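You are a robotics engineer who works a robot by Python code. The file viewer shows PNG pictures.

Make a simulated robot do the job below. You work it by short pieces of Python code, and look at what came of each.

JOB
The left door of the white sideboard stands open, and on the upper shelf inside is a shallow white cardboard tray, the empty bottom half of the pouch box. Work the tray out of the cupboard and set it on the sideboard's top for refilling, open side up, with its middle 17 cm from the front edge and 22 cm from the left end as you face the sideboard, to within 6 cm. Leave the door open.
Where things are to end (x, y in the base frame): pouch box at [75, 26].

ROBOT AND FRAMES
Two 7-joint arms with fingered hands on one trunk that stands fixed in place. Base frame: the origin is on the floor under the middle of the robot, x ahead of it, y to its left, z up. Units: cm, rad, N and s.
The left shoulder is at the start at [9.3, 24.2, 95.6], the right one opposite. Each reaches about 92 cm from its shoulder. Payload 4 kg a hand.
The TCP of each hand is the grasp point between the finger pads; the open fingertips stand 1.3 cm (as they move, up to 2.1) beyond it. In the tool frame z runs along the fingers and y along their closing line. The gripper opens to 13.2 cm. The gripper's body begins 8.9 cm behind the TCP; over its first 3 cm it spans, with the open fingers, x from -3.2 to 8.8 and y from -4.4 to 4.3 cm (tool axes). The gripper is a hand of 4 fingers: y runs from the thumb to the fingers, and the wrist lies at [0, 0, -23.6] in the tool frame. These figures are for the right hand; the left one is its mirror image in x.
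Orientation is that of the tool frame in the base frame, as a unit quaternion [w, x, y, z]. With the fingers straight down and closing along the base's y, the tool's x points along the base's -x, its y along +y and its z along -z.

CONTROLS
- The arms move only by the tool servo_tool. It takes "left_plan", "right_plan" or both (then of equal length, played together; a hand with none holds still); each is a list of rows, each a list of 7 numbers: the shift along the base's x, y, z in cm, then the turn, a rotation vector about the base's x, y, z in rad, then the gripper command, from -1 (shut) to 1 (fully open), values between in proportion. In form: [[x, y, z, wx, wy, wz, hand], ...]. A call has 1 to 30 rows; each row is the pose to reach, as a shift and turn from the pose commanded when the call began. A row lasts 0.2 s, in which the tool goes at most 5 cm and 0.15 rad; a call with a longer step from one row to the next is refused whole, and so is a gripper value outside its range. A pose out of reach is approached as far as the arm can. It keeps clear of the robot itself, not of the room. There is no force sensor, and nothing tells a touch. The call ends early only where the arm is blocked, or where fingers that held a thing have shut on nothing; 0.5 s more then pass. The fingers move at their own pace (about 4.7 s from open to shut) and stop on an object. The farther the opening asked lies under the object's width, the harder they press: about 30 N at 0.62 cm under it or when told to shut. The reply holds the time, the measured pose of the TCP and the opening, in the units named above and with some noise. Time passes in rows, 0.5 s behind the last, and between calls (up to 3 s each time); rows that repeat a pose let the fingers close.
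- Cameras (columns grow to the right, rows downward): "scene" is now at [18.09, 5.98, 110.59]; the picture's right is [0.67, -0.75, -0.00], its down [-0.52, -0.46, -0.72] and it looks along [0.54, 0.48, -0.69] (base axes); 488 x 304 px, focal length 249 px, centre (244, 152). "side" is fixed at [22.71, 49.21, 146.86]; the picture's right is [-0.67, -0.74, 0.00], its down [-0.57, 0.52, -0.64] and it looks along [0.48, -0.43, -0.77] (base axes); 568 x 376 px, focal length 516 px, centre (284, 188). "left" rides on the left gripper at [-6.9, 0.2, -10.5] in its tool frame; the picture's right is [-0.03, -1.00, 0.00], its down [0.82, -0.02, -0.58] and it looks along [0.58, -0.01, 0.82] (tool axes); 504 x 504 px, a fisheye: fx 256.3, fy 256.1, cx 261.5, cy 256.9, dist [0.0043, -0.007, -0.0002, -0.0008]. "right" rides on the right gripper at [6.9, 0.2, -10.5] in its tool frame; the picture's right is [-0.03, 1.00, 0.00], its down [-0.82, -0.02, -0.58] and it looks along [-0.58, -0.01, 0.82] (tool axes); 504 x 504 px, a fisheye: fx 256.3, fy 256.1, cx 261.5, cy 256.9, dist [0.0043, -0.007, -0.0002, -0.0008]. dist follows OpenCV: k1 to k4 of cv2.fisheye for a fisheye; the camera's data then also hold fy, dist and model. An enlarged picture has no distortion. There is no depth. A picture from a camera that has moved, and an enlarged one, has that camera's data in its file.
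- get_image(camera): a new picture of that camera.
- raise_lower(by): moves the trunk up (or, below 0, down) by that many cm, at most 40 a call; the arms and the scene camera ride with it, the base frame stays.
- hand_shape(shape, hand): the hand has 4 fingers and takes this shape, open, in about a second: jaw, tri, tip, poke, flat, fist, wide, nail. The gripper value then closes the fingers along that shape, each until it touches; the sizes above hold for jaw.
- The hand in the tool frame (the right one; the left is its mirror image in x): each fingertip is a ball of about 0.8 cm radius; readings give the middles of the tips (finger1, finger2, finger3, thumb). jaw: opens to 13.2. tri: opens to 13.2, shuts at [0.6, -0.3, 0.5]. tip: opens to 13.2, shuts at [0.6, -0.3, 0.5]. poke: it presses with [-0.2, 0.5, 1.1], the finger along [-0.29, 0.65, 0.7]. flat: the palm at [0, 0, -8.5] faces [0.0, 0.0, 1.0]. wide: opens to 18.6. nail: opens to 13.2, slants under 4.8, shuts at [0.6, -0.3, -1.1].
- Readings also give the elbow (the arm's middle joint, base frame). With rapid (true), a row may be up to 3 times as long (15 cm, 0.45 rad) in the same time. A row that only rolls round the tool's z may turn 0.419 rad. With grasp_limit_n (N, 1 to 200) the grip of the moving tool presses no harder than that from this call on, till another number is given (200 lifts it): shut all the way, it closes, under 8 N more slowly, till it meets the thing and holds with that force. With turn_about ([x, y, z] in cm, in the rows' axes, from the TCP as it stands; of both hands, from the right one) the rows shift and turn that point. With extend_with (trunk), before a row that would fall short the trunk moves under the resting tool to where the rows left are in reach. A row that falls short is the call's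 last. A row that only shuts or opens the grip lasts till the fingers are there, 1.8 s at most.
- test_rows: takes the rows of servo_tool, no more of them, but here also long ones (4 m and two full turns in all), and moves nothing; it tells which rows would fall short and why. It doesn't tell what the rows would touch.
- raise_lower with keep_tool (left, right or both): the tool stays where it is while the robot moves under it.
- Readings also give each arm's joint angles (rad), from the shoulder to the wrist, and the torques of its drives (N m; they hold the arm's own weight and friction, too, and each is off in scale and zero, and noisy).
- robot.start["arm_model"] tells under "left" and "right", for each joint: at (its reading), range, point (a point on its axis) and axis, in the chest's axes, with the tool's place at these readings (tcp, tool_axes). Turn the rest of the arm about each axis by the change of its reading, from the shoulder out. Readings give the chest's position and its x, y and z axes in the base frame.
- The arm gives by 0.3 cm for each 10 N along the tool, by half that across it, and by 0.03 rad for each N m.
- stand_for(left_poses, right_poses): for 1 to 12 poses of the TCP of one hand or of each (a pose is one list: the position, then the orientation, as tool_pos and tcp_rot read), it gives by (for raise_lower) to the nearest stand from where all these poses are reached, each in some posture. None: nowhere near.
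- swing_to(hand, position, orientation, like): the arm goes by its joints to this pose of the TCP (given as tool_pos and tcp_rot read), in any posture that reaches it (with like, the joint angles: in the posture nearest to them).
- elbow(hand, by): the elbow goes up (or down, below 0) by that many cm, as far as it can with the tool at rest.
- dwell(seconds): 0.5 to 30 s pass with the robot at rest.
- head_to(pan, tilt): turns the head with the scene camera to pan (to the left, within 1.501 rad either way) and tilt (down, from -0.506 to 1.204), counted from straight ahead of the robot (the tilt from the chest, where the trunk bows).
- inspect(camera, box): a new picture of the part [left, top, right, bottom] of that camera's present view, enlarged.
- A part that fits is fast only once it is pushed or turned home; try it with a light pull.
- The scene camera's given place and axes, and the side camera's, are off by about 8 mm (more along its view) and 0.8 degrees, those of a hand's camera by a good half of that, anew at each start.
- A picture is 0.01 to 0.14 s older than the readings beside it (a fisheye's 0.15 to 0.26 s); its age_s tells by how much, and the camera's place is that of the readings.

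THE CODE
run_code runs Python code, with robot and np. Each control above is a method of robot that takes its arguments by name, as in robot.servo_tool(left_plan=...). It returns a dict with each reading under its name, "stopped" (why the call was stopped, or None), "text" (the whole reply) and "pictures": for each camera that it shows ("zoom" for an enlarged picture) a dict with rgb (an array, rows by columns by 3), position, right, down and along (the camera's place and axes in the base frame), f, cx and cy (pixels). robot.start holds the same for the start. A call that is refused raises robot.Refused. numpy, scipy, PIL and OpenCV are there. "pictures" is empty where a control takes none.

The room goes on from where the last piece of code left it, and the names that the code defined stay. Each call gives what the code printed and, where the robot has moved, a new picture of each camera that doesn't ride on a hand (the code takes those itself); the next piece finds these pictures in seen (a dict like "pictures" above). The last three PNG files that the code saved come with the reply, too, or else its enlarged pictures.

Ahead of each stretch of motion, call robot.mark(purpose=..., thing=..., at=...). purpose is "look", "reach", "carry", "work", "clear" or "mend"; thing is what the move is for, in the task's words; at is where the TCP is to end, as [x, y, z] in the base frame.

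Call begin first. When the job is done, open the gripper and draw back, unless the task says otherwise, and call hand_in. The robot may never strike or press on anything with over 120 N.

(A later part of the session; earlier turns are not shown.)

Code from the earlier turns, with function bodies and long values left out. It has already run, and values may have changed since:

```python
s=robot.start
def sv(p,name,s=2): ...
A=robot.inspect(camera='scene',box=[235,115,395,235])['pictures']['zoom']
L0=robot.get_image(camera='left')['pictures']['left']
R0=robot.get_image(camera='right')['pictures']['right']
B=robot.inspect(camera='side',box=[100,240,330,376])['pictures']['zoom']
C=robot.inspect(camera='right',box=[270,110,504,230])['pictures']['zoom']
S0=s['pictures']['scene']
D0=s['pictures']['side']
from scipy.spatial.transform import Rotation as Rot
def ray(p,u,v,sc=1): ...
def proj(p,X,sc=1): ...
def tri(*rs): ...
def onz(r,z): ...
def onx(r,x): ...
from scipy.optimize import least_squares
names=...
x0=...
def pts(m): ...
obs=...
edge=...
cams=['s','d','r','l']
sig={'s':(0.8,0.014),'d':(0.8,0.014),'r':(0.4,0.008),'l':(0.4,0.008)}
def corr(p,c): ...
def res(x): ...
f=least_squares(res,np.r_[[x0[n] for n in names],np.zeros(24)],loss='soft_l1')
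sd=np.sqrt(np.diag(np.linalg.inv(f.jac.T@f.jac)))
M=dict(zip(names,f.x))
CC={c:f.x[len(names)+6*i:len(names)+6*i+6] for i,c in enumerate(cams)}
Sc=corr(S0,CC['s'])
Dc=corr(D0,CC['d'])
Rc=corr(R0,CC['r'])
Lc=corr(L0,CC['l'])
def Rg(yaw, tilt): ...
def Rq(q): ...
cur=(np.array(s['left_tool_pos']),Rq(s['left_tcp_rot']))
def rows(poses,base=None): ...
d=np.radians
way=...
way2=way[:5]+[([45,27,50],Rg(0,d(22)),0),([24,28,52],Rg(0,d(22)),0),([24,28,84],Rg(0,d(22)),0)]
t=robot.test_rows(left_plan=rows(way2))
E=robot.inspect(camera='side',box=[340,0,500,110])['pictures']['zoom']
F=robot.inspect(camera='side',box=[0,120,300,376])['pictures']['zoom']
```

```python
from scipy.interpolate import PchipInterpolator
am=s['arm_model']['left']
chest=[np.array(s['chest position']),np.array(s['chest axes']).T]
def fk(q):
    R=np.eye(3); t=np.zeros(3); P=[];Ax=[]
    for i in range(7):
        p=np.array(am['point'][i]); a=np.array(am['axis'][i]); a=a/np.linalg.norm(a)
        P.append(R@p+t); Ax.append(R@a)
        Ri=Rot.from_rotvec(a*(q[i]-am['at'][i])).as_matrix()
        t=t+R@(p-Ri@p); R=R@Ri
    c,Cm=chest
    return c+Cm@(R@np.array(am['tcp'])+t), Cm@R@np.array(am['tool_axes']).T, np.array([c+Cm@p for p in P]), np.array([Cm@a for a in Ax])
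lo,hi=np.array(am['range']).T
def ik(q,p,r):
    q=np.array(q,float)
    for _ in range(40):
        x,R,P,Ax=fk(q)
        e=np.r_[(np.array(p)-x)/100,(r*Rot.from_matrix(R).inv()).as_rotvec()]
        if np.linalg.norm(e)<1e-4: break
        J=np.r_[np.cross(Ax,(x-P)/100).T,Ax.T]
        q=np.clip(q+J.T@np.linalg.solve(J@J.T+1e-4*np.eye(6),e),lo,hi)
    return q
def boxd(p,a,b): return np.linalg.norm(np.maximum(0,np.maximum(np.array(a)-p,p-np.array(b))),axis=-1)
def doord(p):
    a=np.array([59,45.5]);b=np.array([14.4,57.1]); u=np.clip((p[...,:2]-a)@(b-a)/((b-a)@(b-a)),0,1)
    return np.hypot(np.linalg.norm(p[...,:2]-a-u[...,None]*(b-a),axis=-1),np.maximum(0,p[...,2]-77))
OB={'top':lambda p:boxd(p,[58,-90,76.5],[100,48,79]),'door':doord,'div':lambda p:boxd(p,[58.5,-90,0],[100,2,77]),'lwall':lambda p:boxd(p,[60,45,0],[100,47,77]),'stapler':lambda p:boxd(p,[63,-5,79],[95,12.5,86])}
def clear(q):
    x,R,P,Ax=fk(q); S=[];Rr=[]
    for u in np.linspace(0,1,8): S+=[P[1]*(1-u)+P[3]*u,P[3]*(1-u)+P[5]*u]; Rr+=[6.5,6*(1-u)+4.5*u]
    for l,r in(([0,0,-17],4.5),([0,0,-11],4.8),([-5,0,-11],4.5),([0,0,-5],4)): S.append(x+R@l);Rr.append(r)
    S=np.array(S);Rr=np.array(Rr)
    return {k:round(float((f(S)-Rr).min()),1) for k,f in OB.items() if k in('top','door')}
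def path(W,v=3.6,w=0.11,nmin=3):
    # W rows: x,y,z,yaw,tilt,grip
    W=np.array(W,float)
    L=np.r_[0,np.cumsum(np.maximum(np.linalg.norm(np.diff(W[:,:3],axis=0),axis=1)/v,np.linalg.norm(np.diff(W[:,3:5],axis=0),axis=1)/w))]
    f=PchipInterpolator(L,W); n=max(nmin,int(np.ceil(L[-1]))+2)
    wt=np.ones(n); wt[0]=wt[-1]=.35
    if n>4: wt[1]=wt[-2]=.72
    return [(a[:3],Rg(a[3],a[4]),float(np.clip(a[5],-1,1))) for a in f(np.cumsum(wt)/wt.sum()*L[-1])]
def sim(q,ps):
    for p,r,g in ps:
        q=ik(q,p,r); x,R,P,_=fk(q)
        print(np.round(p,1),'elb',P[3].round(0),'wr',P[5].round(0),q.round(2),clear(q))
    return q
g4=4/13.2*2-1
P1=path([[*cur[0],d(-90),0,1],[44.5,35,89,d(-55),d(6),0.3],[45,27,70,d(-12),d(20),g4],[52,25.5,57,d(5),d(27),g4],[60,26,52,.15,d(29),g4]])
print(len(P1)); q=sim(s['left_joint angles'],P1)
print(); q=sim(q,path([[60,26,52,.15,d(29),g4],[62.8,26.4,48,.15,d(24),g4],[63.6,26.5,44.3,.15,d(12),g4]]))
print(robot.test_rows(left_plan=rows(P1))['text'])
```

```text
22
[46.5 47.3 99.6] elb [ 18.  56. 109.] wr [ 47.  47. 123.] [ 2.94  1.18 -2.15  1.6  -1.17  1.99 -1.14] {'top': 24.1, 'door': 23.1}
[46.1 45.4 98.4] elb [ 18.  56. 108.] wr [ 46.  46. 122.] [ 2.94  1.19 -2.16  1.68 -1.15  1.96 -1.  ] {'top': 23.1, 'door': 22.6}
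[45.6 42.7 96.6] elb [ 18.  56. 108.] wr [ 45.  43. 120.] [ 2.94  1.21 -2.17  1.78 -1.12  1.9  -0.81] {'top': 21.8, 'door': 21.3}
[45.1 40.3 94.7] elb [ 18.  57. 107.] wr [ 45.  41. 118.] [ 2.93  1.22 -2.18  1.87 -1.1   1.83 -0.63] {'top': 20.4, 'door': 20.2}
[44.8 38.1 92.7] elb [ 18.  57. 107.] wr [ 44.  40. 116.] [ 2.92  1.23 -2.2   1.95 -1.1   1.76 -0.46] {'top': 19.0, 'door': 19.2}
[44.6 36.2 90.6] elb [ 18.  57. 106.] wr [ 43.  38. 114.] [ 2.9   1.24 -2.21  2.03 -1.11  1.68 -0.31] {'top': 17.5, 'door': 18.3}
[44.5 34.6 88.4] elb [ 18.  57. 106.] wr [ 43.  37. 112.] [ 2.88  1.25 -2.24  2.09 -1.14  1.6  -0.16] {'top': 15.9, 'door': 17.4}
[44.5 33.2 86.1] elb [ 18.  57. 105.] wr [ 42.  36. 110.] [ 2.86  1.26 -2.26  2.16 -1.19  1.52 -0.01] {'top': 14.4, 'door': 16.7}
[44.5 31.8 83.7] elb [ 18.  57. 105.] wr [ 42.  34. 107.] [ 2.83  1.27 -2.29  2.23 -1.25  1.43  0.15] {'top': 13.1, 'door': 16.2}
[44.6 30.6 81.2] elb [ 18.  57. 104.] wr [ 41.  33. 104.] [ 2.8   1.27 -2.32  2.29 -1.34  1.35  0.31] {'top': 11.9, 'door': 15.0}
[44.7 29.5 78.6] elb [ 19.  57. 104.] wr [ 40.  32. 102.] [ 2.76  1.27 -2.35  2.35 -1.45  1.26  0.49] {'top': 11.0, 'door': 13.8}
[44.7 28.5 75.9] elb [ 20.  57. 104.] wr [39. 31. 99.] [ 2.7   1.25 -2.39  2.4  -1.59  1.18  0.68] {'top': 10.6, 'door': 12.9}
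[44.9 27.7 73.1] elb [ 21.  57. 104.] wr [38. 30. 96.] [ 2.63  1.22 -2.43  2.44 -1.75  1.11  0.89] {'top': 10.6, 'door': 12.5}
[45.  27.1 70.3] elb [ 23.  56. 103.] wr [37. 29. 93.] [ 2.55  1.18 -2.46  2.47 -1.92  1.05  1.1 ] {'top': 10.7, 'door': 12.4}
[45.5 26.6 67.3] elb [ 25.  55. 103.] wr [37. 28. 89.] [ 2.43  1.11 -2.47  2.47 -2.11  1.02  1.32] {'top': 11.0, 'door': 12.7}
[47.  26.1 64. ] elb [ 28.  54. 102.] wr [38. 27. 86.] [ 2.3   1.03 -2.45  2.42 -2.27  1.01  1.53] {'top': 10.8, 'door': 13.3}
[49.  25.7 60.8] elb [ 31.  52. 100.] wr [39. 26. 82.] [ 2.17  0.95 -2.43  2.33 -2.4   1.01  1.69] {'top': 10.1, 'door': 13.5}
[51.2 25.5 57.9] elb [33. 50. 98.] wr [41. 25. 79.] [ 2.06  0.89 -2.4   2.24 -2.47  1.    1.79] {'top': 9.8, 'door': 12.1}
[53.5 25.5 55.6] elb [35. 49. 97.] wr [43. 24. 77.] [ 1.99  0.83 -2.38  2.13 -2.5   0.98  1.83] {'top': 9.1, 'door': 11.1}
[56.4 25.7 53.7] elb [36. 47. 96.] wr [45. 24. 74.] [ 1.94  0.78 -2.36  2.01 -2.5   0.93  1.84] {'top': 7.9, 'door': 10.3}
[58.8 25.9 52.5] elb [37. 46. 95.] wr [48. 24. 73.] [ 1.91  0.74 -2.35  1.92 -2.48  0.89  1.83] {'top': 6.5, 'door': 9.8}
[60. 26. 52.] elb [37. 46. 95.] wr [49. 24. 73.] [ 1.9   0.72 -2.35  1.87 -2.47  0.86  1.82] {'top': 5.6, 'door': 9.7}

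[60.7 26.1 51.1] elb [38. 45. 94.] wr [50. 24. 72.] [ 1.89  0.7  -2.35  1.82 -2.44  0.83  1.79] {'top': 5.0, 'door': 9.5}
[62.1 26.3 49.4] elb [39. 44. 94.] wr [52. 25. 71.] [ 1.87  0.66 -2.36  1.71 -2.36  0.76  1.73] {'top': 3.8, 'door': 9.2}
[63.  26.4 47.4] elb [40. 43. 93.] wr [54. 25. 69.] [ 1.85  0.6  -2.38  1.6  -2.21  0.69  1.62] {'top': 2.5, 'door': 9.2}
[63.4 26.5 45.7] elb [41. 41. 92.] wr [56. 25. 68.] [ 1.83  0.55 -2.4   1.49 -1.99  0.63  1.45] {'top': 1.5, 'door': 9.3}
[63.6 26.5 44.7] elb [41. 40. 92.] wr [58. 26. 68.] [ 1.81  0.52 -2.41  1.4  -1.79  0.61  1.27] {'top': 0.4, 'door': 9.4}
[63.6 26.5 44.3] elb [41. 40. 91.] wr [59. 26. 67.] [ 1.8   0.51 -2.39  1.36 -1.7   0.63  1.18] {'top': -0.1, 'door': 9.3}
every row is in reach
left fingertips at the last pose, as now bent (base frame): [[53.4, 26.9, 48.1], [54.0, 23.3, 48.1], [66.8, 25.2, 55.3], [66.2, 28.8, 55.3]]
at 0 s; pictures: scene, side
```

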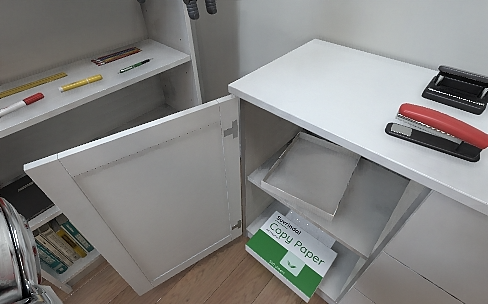

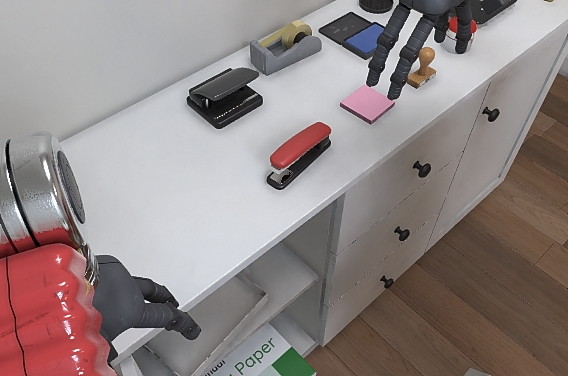

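```python
def show(r):
    for k in('stopped','t','left_tool_pos','left_tcp_rot','left_gripper_width','left_fingertips','left_joint angles','left_joint torques','left_elbow','chest position'): print(k,r.get(k))
def go(ps,**kw):
    global cur,last
    r=robot.servo_tool(left_plan=rows(ps),**kw); cur=(np.array(ps[-1][0]),ps[-1][1]); last=r
    if 'chest position' in r: chest[0]=np.array(r['chest position']); chest[1]=np.array(r['chest axes']).T
    show(r); print('clear',clear(r['left_joint angles']))
    if r['stopped']: print(r['text'])
    return r
robot.mark(purpose='reach',thing='pouch box tray',at=[63.6,26.5,44.3])
r=go(P1)
L1=robot.get_image(camera='left')['pictures']['left']; sv(L1,'l1.png')
A1=robot.inspect(camera='scene',box=[200,90,400,235])['pictures']['zoom']; sv(A1,'a1.png',3)
```

```text
stopped None
t 5.5
left_tool_pos [60.0, 26.0, 52.18]
left_tcp_rot [-0.19, 0.734, -0.632, 0.162]
left_gripper_width 3.96
left_fingertips [[-1.8, 2.78, 0.51], [1.75, 2.81, 0.47], [1.82, -2.81, 0.54], [-1.75, -2.76, 0.48]]
left_joint angles [1.756, 0.812, -2.124, 1.878, -2.475, 0.967, 1.669]
left_joint torques [20.89, 1.6, 7.74, 1.61, -0.41, 0.08, 0.06]
left_elbow [35.53, 48.17, 91.34]
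chest position [7.54, 0.0, 95.9]
clear {'top': 5.6, 'door': 7.2}
at 5 s; pictures: scene, side, l1.png, a1.png
```

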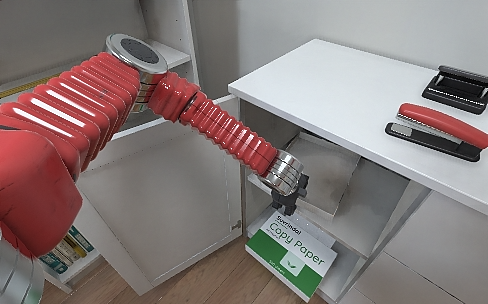

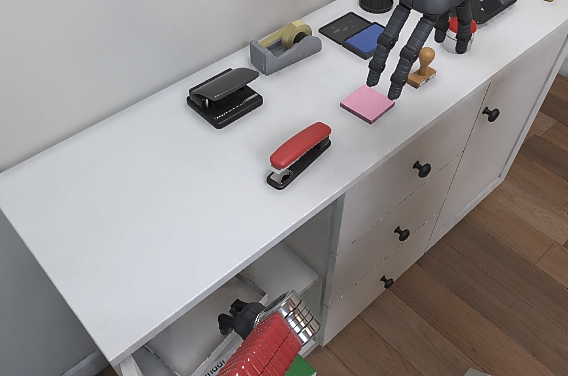

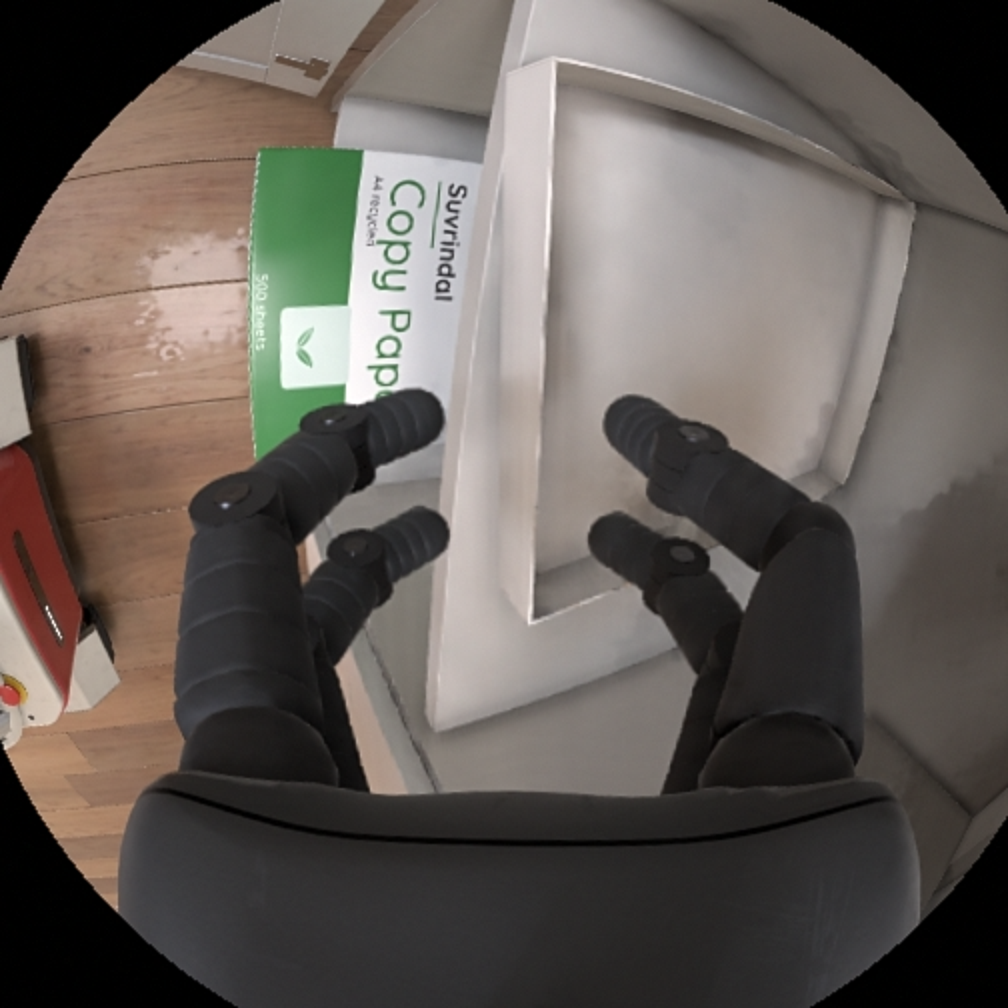

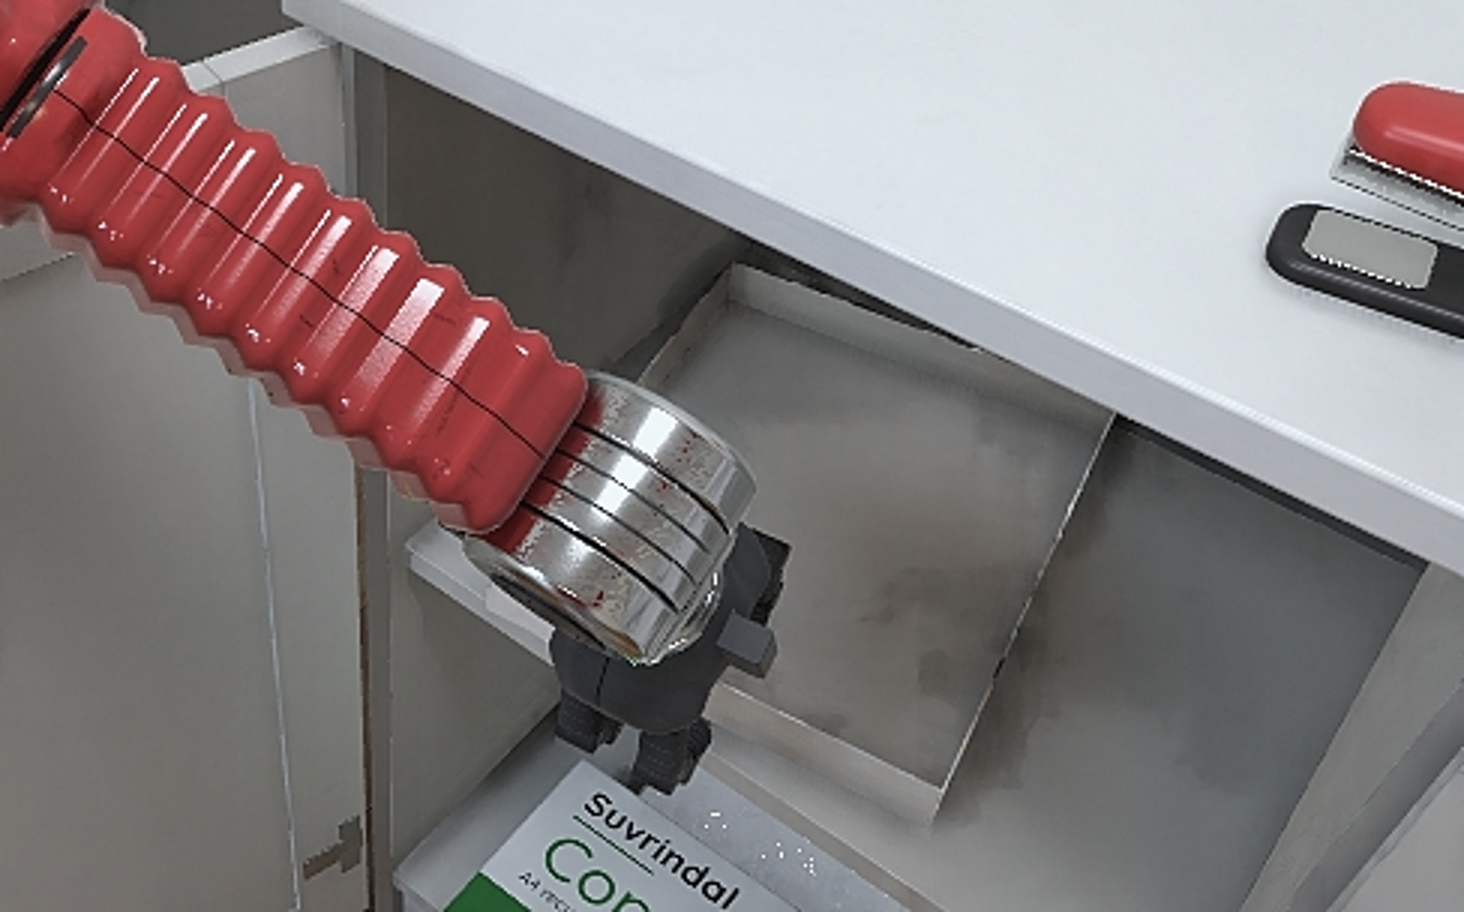

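```python
def corr2(p,c):
    Bm=np.c_[p['right'],p['down'],p['along']]
    return corr(p,np.r_[Bm@c[:3],Bm@c[3:]])
obs2=obs+[('FLt','l',L1,554,58,2),('FLb','l',L1,507,73,2),('FRt','l',L1,530,624,2),('FRb','l',L1,504,575,2),('BLt','l',L1,914,204,2),('BRt','l',L1,846,484,2),('BRb','l',L1,818,467,2),('BLb','l',L1,876,196,2),
('shR','l',L1,436,731,2),('pFL','l',L1,258,149,2),('t1','l',L1,420,414,2),('t2','l',L1,427,528,2),('t3','l',L1,610,534,2),('t4','l',L1,629,420,2)]
Rt=Rq(r['left_tcp_rot']); pt=np.array(r['left_tool_pos'])
tips={f't{i+1}':pt+Rt.apply(t) for i,t in enumerate([[-1.8,2.8,.5],[1.8,2.8,.5],[1.8,-2.8,.5],[-1.8,-2.8,.5]])}
def res2(x):
    m=dict(zip(names,x)); cc={c:x[len(names)+6*i:len(names)+6*i+6] for i,c in enumerate(cams)}
    P=pts(m); P.update(tips); r=[]
    for n,c,p,u,v,sc in obs2:
        r+=list((proj(corr2(p,cc[c]),P[n],sc)-[u,v])/sc/p['f']/(0.008 if n in tips else 0.004))
    for c,p,u,v,sc in edge:
        o,dd=ray(corr2(p,cc[c]),u,v,sc); n=np.cross([0,1,0],np.array([m['X0'],0,m['H']])-o); n/=np.linalg.norm(n); r.append(n@dd/0.006)
    for c in cams: r+=list(cc[c][:3]/sig[c][0])+list(cc[c][3:]/sig[c][1])
    r+=[(m['X0']-58)/.5,(m['Y0']-48)/.5]
    return np.array(r)
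f=least_squares(res2,np.r_[[M[n] for n in names],np.zeros(24)],loss='soft_l1')
sd=np.sqrt(np.diag(np.linalg.inv(f.jac.T@f.jac)))
print([(n,round(float(v),2),round(float(e),2)) for n,v,e in zip(names,f.x,sd)])
print(f.x[len(names):].reshape(4,6).round(3)); print(f.fun.round(1)[68:96])
M=dict(zip(names,f.x)); CC={c:f.x[len(names)+6*i:len(names)+6*i+6] for i,c in enumerate(cams)}
PP=pts(M)
for k,v in PP.items(): print(k,np.round(v,1))
print('wall mid',(PP['FRb']+PP['FLb'])/2)
Lc1=corr2(L1,CC['l'])
for n,u,v,xx in[('dip f',332,422,-2.7),('pip f',228,498,-2.9),('dip th',692,434,-2.7),('dip f2',352,548,.9),('dip f3',682,553,.9)]:
    o,dd=ray(Lc1,u,v,2); o=Rt.inv().apply(o-pt); dd=Rt.inv().apply(dd); print(n,onx((o,dd),xx))
```

```text
[('H', 79.76, 0.29), ('X0', 57.88, 0.12), ('Y0', 47.63, 0.15), ('XB', 99.32, 0.51), ('zs', 43.67, 0.31), ('xs', 62.1, 0.2), ('yl', 44.92, 0.27), ('yr', 2.18, 0.32), ('th', 3.27, 0.14), ('tx', 65.36, 0.18), ('ty', 14.69, 0.2), ('ta', 0.15, 0.01), ('tw', 24.05, 0.25), ('td', 30.7, 0.4), ('pz', 15.24, 0.84), ('px', 53.65, 0.19), ('pyl', 38.41, 0.22), ('pyr', 9.19, 0.3), ('dx', 14.91, 0.44), ('dy', 56.61, 0.32), ('dz', 77.8, 0.46), ('zb', 9.75, 0.95), ('xb', 60.75, 0.37), ('tt', 1.73, 0.36)]
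[[-1.780e-01 -8.140e-01  1.074e+00  7.000e-03 -9.000e-03  4.000e-03]
 [ 2.870e-01 -2.570e-01  6.160e-01  1.000e-03  2.000e-03  4.000e-03]
 [-1.160e-01  4.000e-03 -2.330e-01  1.000e-03 -7.000e-03  7.000e-03]
 [ 2.980e-01  1.780e-01 -6.610e-01 -4.000e-03 -4.000e-03 -4.000e-03]]
[ 0.4 -0.  -0.   1.2  0.4 -0.9 -1.4  3.8  0.7 -0.7 -1.   0.1 -0.8 -0.1
  1.7 -1.3 -0.1 -0.1  0.4  0.1 -1.3  0.  -0.4  0.1  2.1 -0.3  1.8 -0.1]
FRt [65.4 14.7 46.9]
FRb [65.4 14.7 43.7]
FLt [61.8 38.5 46.9]
FLb [61.8 38.5 43.7]
BLt [92.2 43.  46.9]
BLb [92.2 43.  43.8]
BRb [95.7 19.2 43.8]
BRt [95.7 19.2 46.9]
shL [62.1 44.9 43.7]
shR [62.1  2.2 43.7]
tFL [57.9 47.6 79.8]
tFLb [57.9 47.6 78. ]
tBL [99.3 47.6 79.8]
door [14.9 56.6 77.8]
pFL [53.6 38.4 15.2]
pFR [53.6  9.2 15.2]
bL [60.8 44.9  9.8]
bR [60.8  2.2  9.8]
wall mid [63.58344061 26.58570339 43.66824527]
dip f [-2.7   4.08 -1.83]
pip f [-2.9   4.87 -5.01]
dip th [-2.7  -3.39 -2.03]
dip f2 [ 0.9   4.3  -1.58]
dip f3 [ 0.9  -4.05 -1.49]
at 5 s; pictures: none, as the robot has not moved
```

```python
gw=lambda w:w/13.2*2-1
P2=path([[60,26,52,.15,d(29),g4],[62.8,26.45,48.8,.15,d(25),gw(3.2)],[63.35,26.55,45.7,.15,d(24),gw(1.8)]],v=2.0)
q=sim(last['left_joint angles'],P2)
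robot.mark(purpose='reach',thing='pouch box tray',at=[63.35,26.55,45.5])
r=go(P2)
L2=robot.get_image(camera='left')['pictures']['left']; sv(L2,'l2.png')
Z=robot.inspect(camera='left',box=[180,150,350,320])['pictures']['zoom']; sv(Z,'z.png',2)
A2=robot.inspect(camera='scene',box=[260,160,350,220])['pictures']['zoom']; sv(A2,'a2.png',2)
```

```text
[60.6 26.1 51.6] elb [36. 48. 91.] wr [50. 24. 72.] [ 1.75  0.79 -2.12  1.83 -2.44  0.94  1.64] {'top': 4.9, 'door': 7.1}
[61.6 26.3 50.7] elb [36. 47. 91.] wr [51. 25. 72.] [ 1.75  0.77 -2.13  1.77 -2.39  0.9   1.6 ] {'top': 3.9, 'door': 7.1}
[62.6 26.4 49.3] elb [37. 46. 90.] wr [53. 25. 71.] [ 1.73  0.73 -2.13  1.69 -2.33  0.85  1.55] {'top': 3.5, 'door': 6.9}
[63.1 26.5 47.7] elb [37. 45. 89.] wr [53. 25. 69.] [ 1.7   0.71 -2.14  1.62 -2.31  0.82  1.52] {'top': 3.5, 'door': 6.6}
[63.3 26.5 46.4] elb [38. 45. 89.] wr [54. 25. 68.] [ 1.68  0.69 -2.14  1.58 -2.3   0.8   1.52] {'top': 3.9, 'door': 6.3}
[63.4 26.6 45.7] elb [38. 44. 88.] wr [54. 25. 67.] [ 1.67  0.68 -2.14  1.56 -2.31  0.79  1.52] {'top': 4.3, 'door': 6.1}
stopped None
t 7.1
left_tool_pos [63.26, 26.44, 45.74]
left_tcp_rot [-0.16, 0.742, -0.637, 0.136]
left_gripper_width 1.64
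left_fingertips [[-1.8, 0.6, 0.11], [1.77, 0.58, 0.15], [1.75, -0.72, 0.09], [-1.86, -0.87, 0.16]]
left_joint angles [1.67, 0.684, -2.138, 1.578, -2.32, 0.796, 1.531]
left_joint torques [22.6, 2.16, 7.44, 0.68, -0.31, -0.02, 0.03]
left_elbow [37.63, 44.47, 88.28]
chest position [7.55, 0.01, 95.92]
clear {'top': 4.2, 'door': 6.2}
at 7 s; pictures: scene, side, l2.png, z.png, a2.png
```

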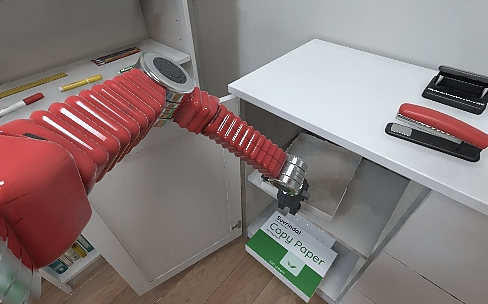

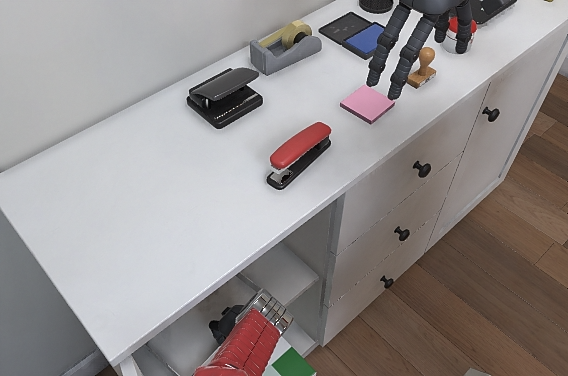

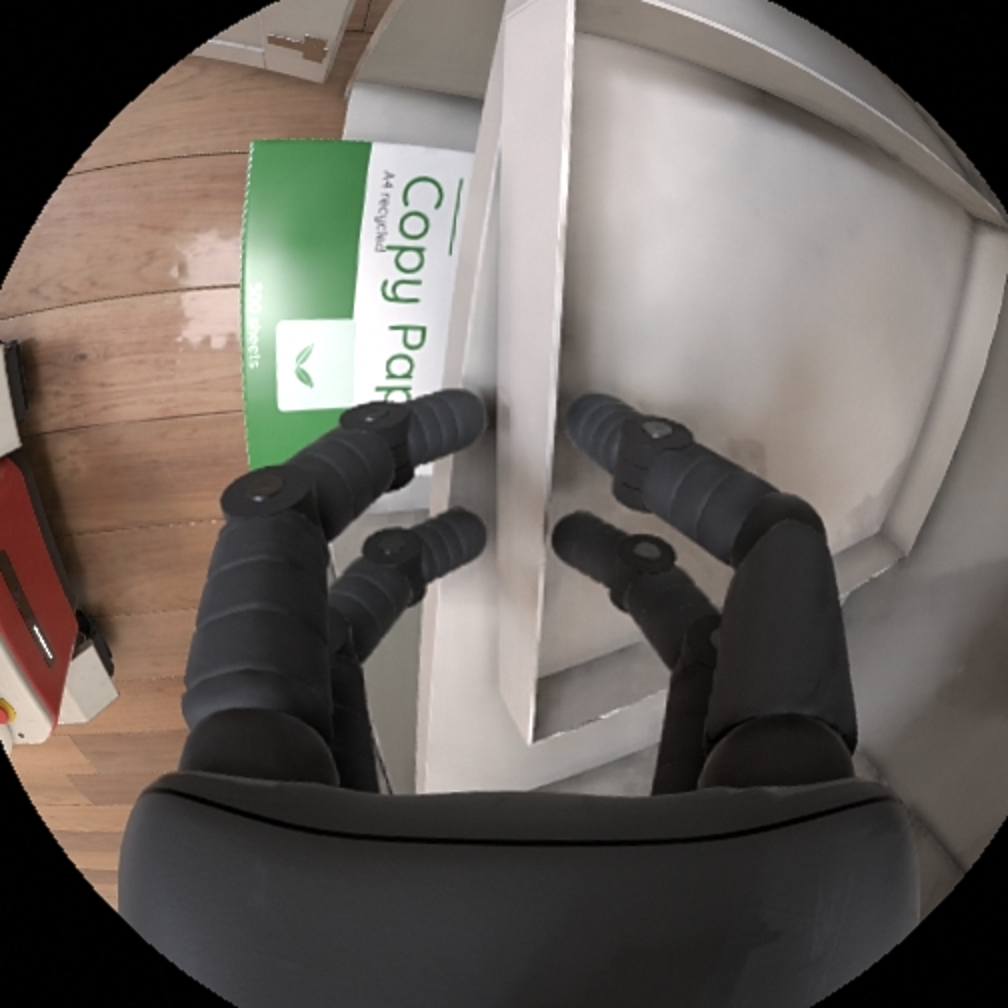

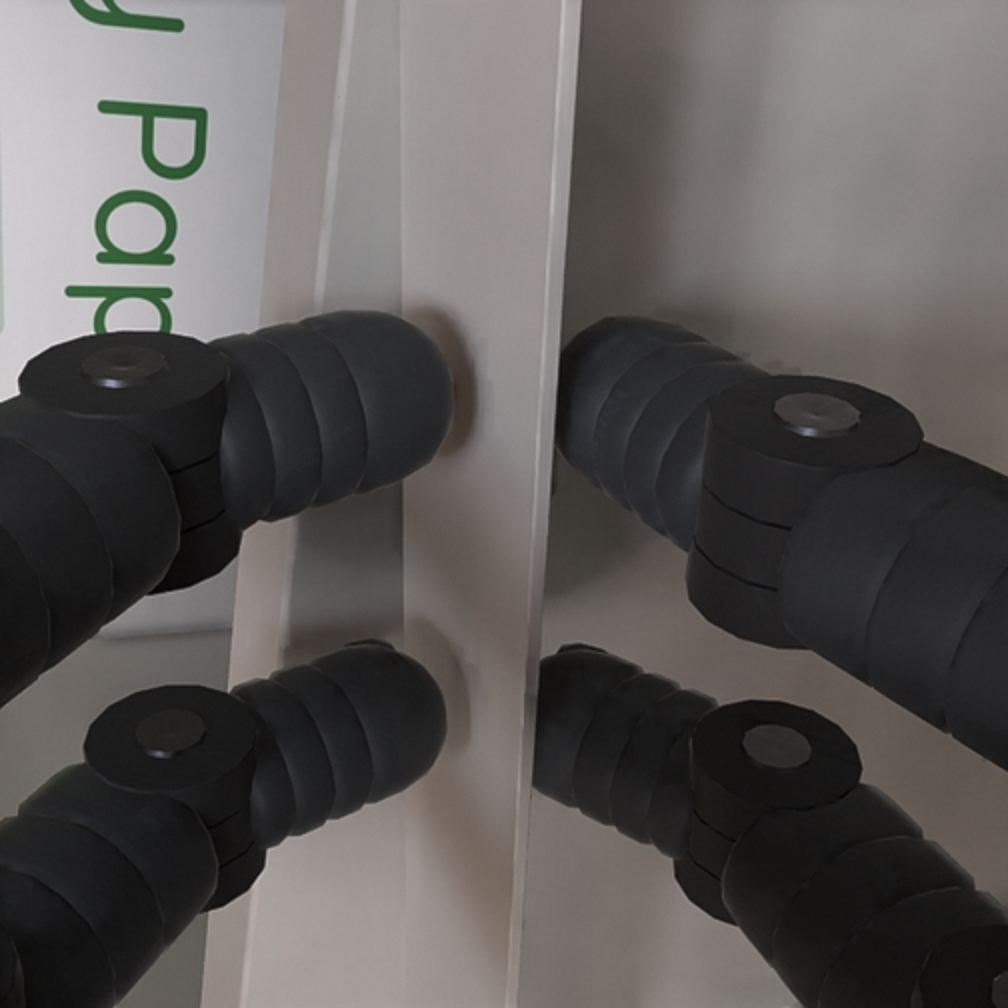

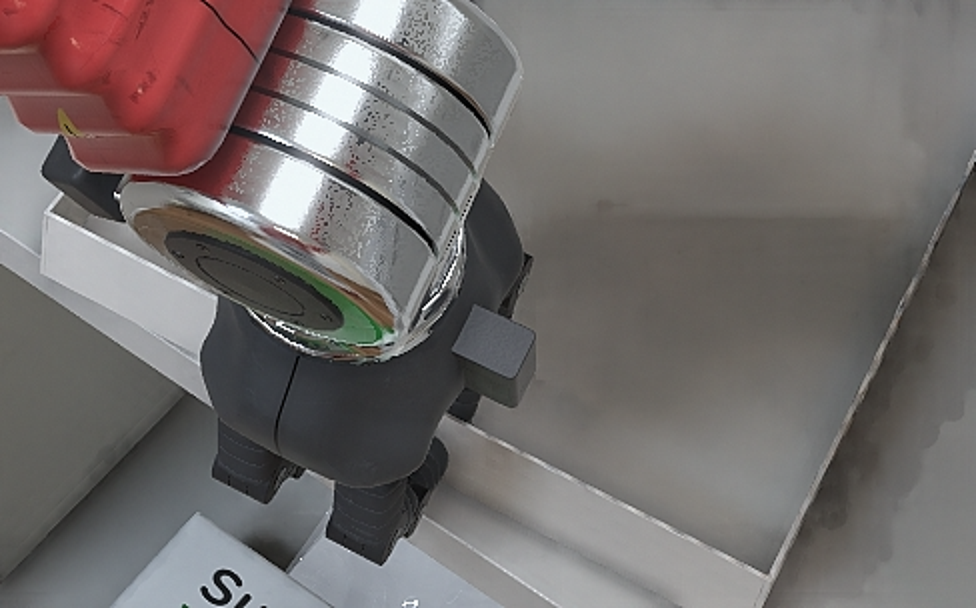

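```python
g=robot.get_image(camera='left'); print(g['text']); L3=g['pictures']['left']; sv(L3,'l3.png')
print(last['text'])
print({a:b for a,b in Z.items() if a!='rgb'})
Z3=robot.inspect(camera='left',box=[180,150,350,320])['pictures']['zoom']; sv(Z3,'z3.png',2)
B3=robot.inspect(camera='side',box=[180,290,290,376])['pictures']['zoom']; sv(B3,'b3.png',2)
```

```text
taken
t: 7.1
left_tool_pos: [63.26, 26.44, 45.74]
left_tcp_rot: [-0.16, 0.742, -0.637, 0.136]
left_gripper_width: 1.64
left_shape: jaw
left_fingertips: [[-1.8, 0.6, 0.11], [1.77, 0.58, 0.15], [1.75, -0.72, 0.09], [-1.86, -0.87, 0.16]]
left_joint angles: [1.67, 0.684, -2.138, 1.578, -2.32, 0.796, 1.531]
left_joint torques: [22.6, 2.16, 7.44, 0.68, -0.31, -0.02, 0.03]
left_elbow: [37.63, 44.47, 88.28]
right_tool_pos: [54.16, -4.81, 103.5]
right_tcp_rot: [-0.001, 0.0, 1.0, 0.0]
right_gripper_width: 13.17
right_shape: jaw
right_fingertips: [[1.76, 7.43, 0.46], [-1.79, 7.4, 0.51], [-1.81, -7.37, 0.54], [1.82, -7.39, 0.49]]
right_joint angles: [2.339, 0.257, -1.347, 1.279, 1.957, -2.012, -0.407]
right_joint torques: [12.24, -0.81, 10.16, -5.06, -0.14, -0.11, 0.24]
right_elbow: [39.94, -30.18, 112.72]
left joints allow a turn about the tool's z of: [4.712, -2.443]
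trunk travel left (down, up): [-18.7, 56.9]
chest position: [7.55, 0.01, 95.92]
chest axes: [[0.9588, 0.0, -0.2841], [0.0, 1.0, -0.0001], [0.2841, 0.0001, 0.9588]]
head pan, tilt: [0.73, 0.766]
{'position': array([57.78, 32.83, 55.38]), 'right': array([0.8975, 0.1611, 0.4105]), 'down': array([-0.0936, -0.84  ,  0.5343]), 'along': array([ 0.431 , -0.518 , -0.7389]), 'f': 687.4, 'cx': 240.6, 'cy': 320.9, 'age_s': 0.236}
at 7 s; pictures: l3.png, z3.png, b3.png
```

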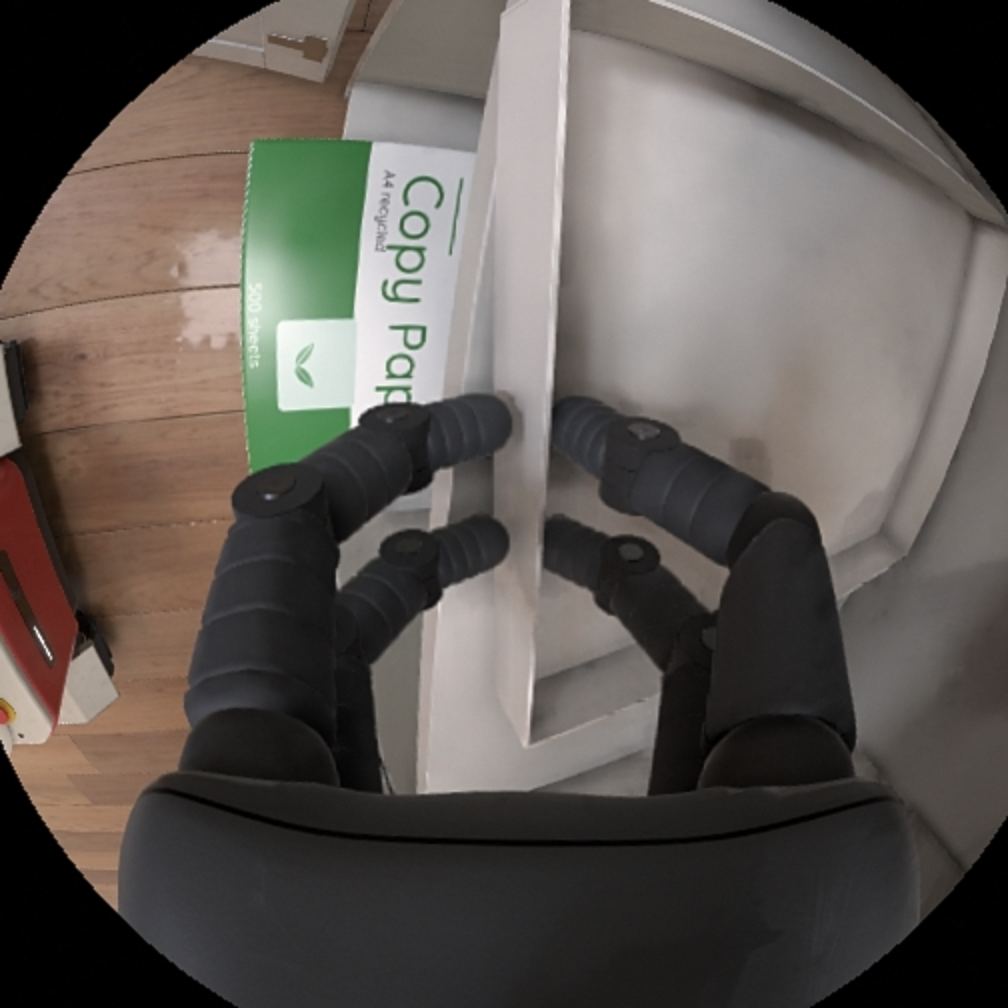

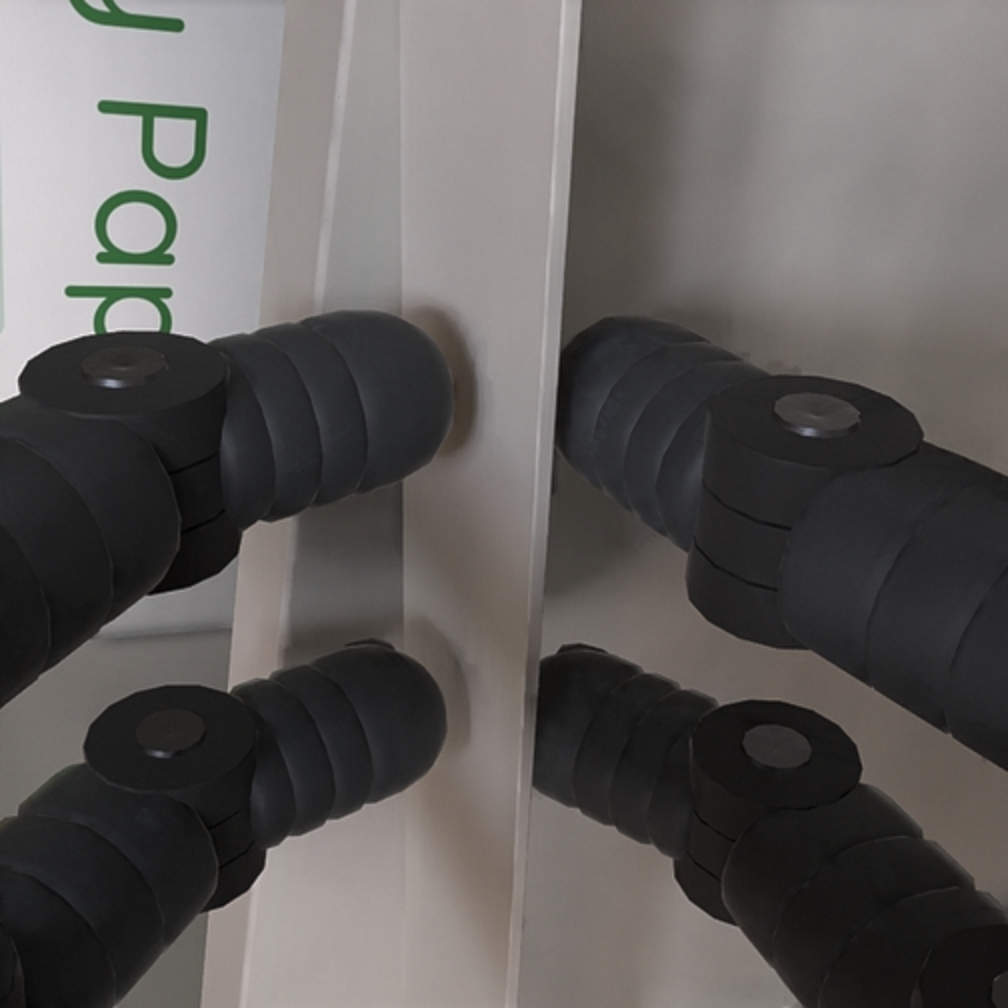

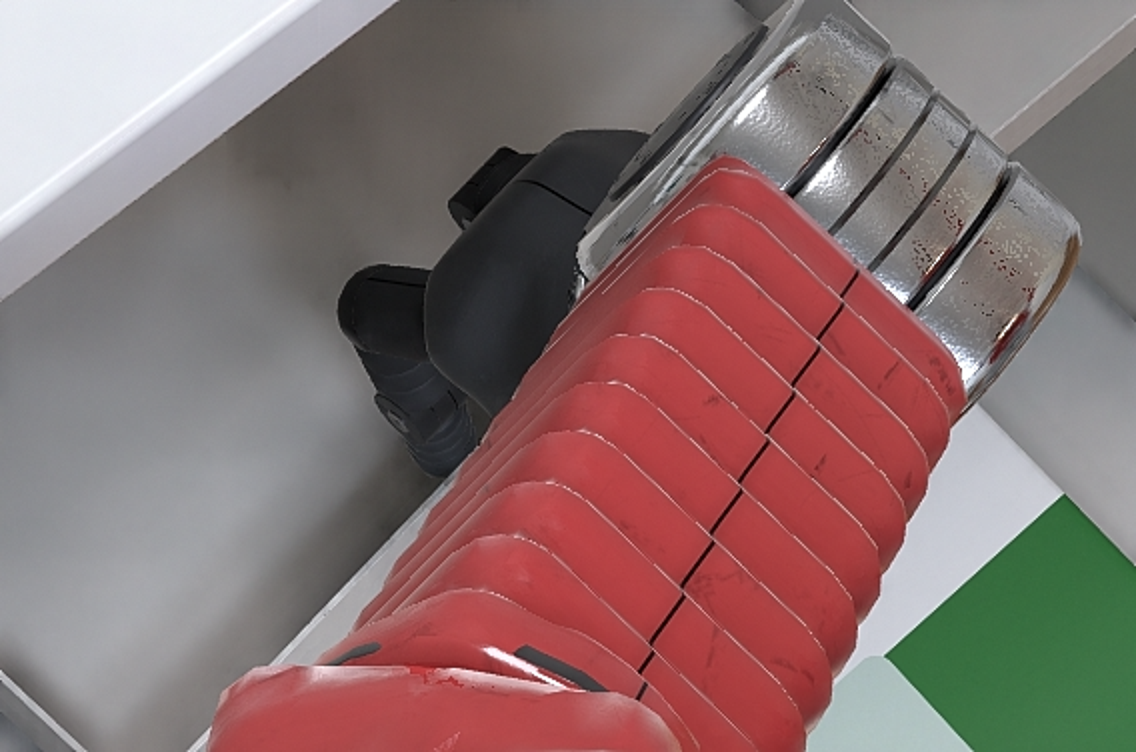

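```python
R24=Rg(.15,d(24))
r=go([([63.35,26.55,45.3],R24,gw(1.8)),([63.35,26.55,45.2],R24,gw(1.8)),([63.35,26.55,45.2],R24,-1)])
L4=robot.get_image(camera='left')['pictures']['left']; sv(L4,'l4.png')
```

```text
stopped None
t 9.6
left_tool_pos [63.17, 26.64, 45.32]
left_tcp_rot [-0.158, 0.742, -0.637, 0.134]
left_gripper_width 0.0
left_fingertips [[-1.87, 0.49, 0.33], [1.8, 0.41, 0.36], [1.72, -0.61, 0.39], [-1.86, -0.56, 0.4]]
left_joint angles [1.66, 0.677, -2.136, 1.56, -2.313, 0.789, 1.524]
left_joint torques [23.64, 1.46, 7.28, 0.64, -0.39, -0.04, 0.03]
left_elbow [37.57, 44.49, 88.33]
chest position [7.56, 0.0, 95.92]
clear {'top': 4.4, 'door': 6.0}
at 10 s; pictures: scene, side, l4.png
```

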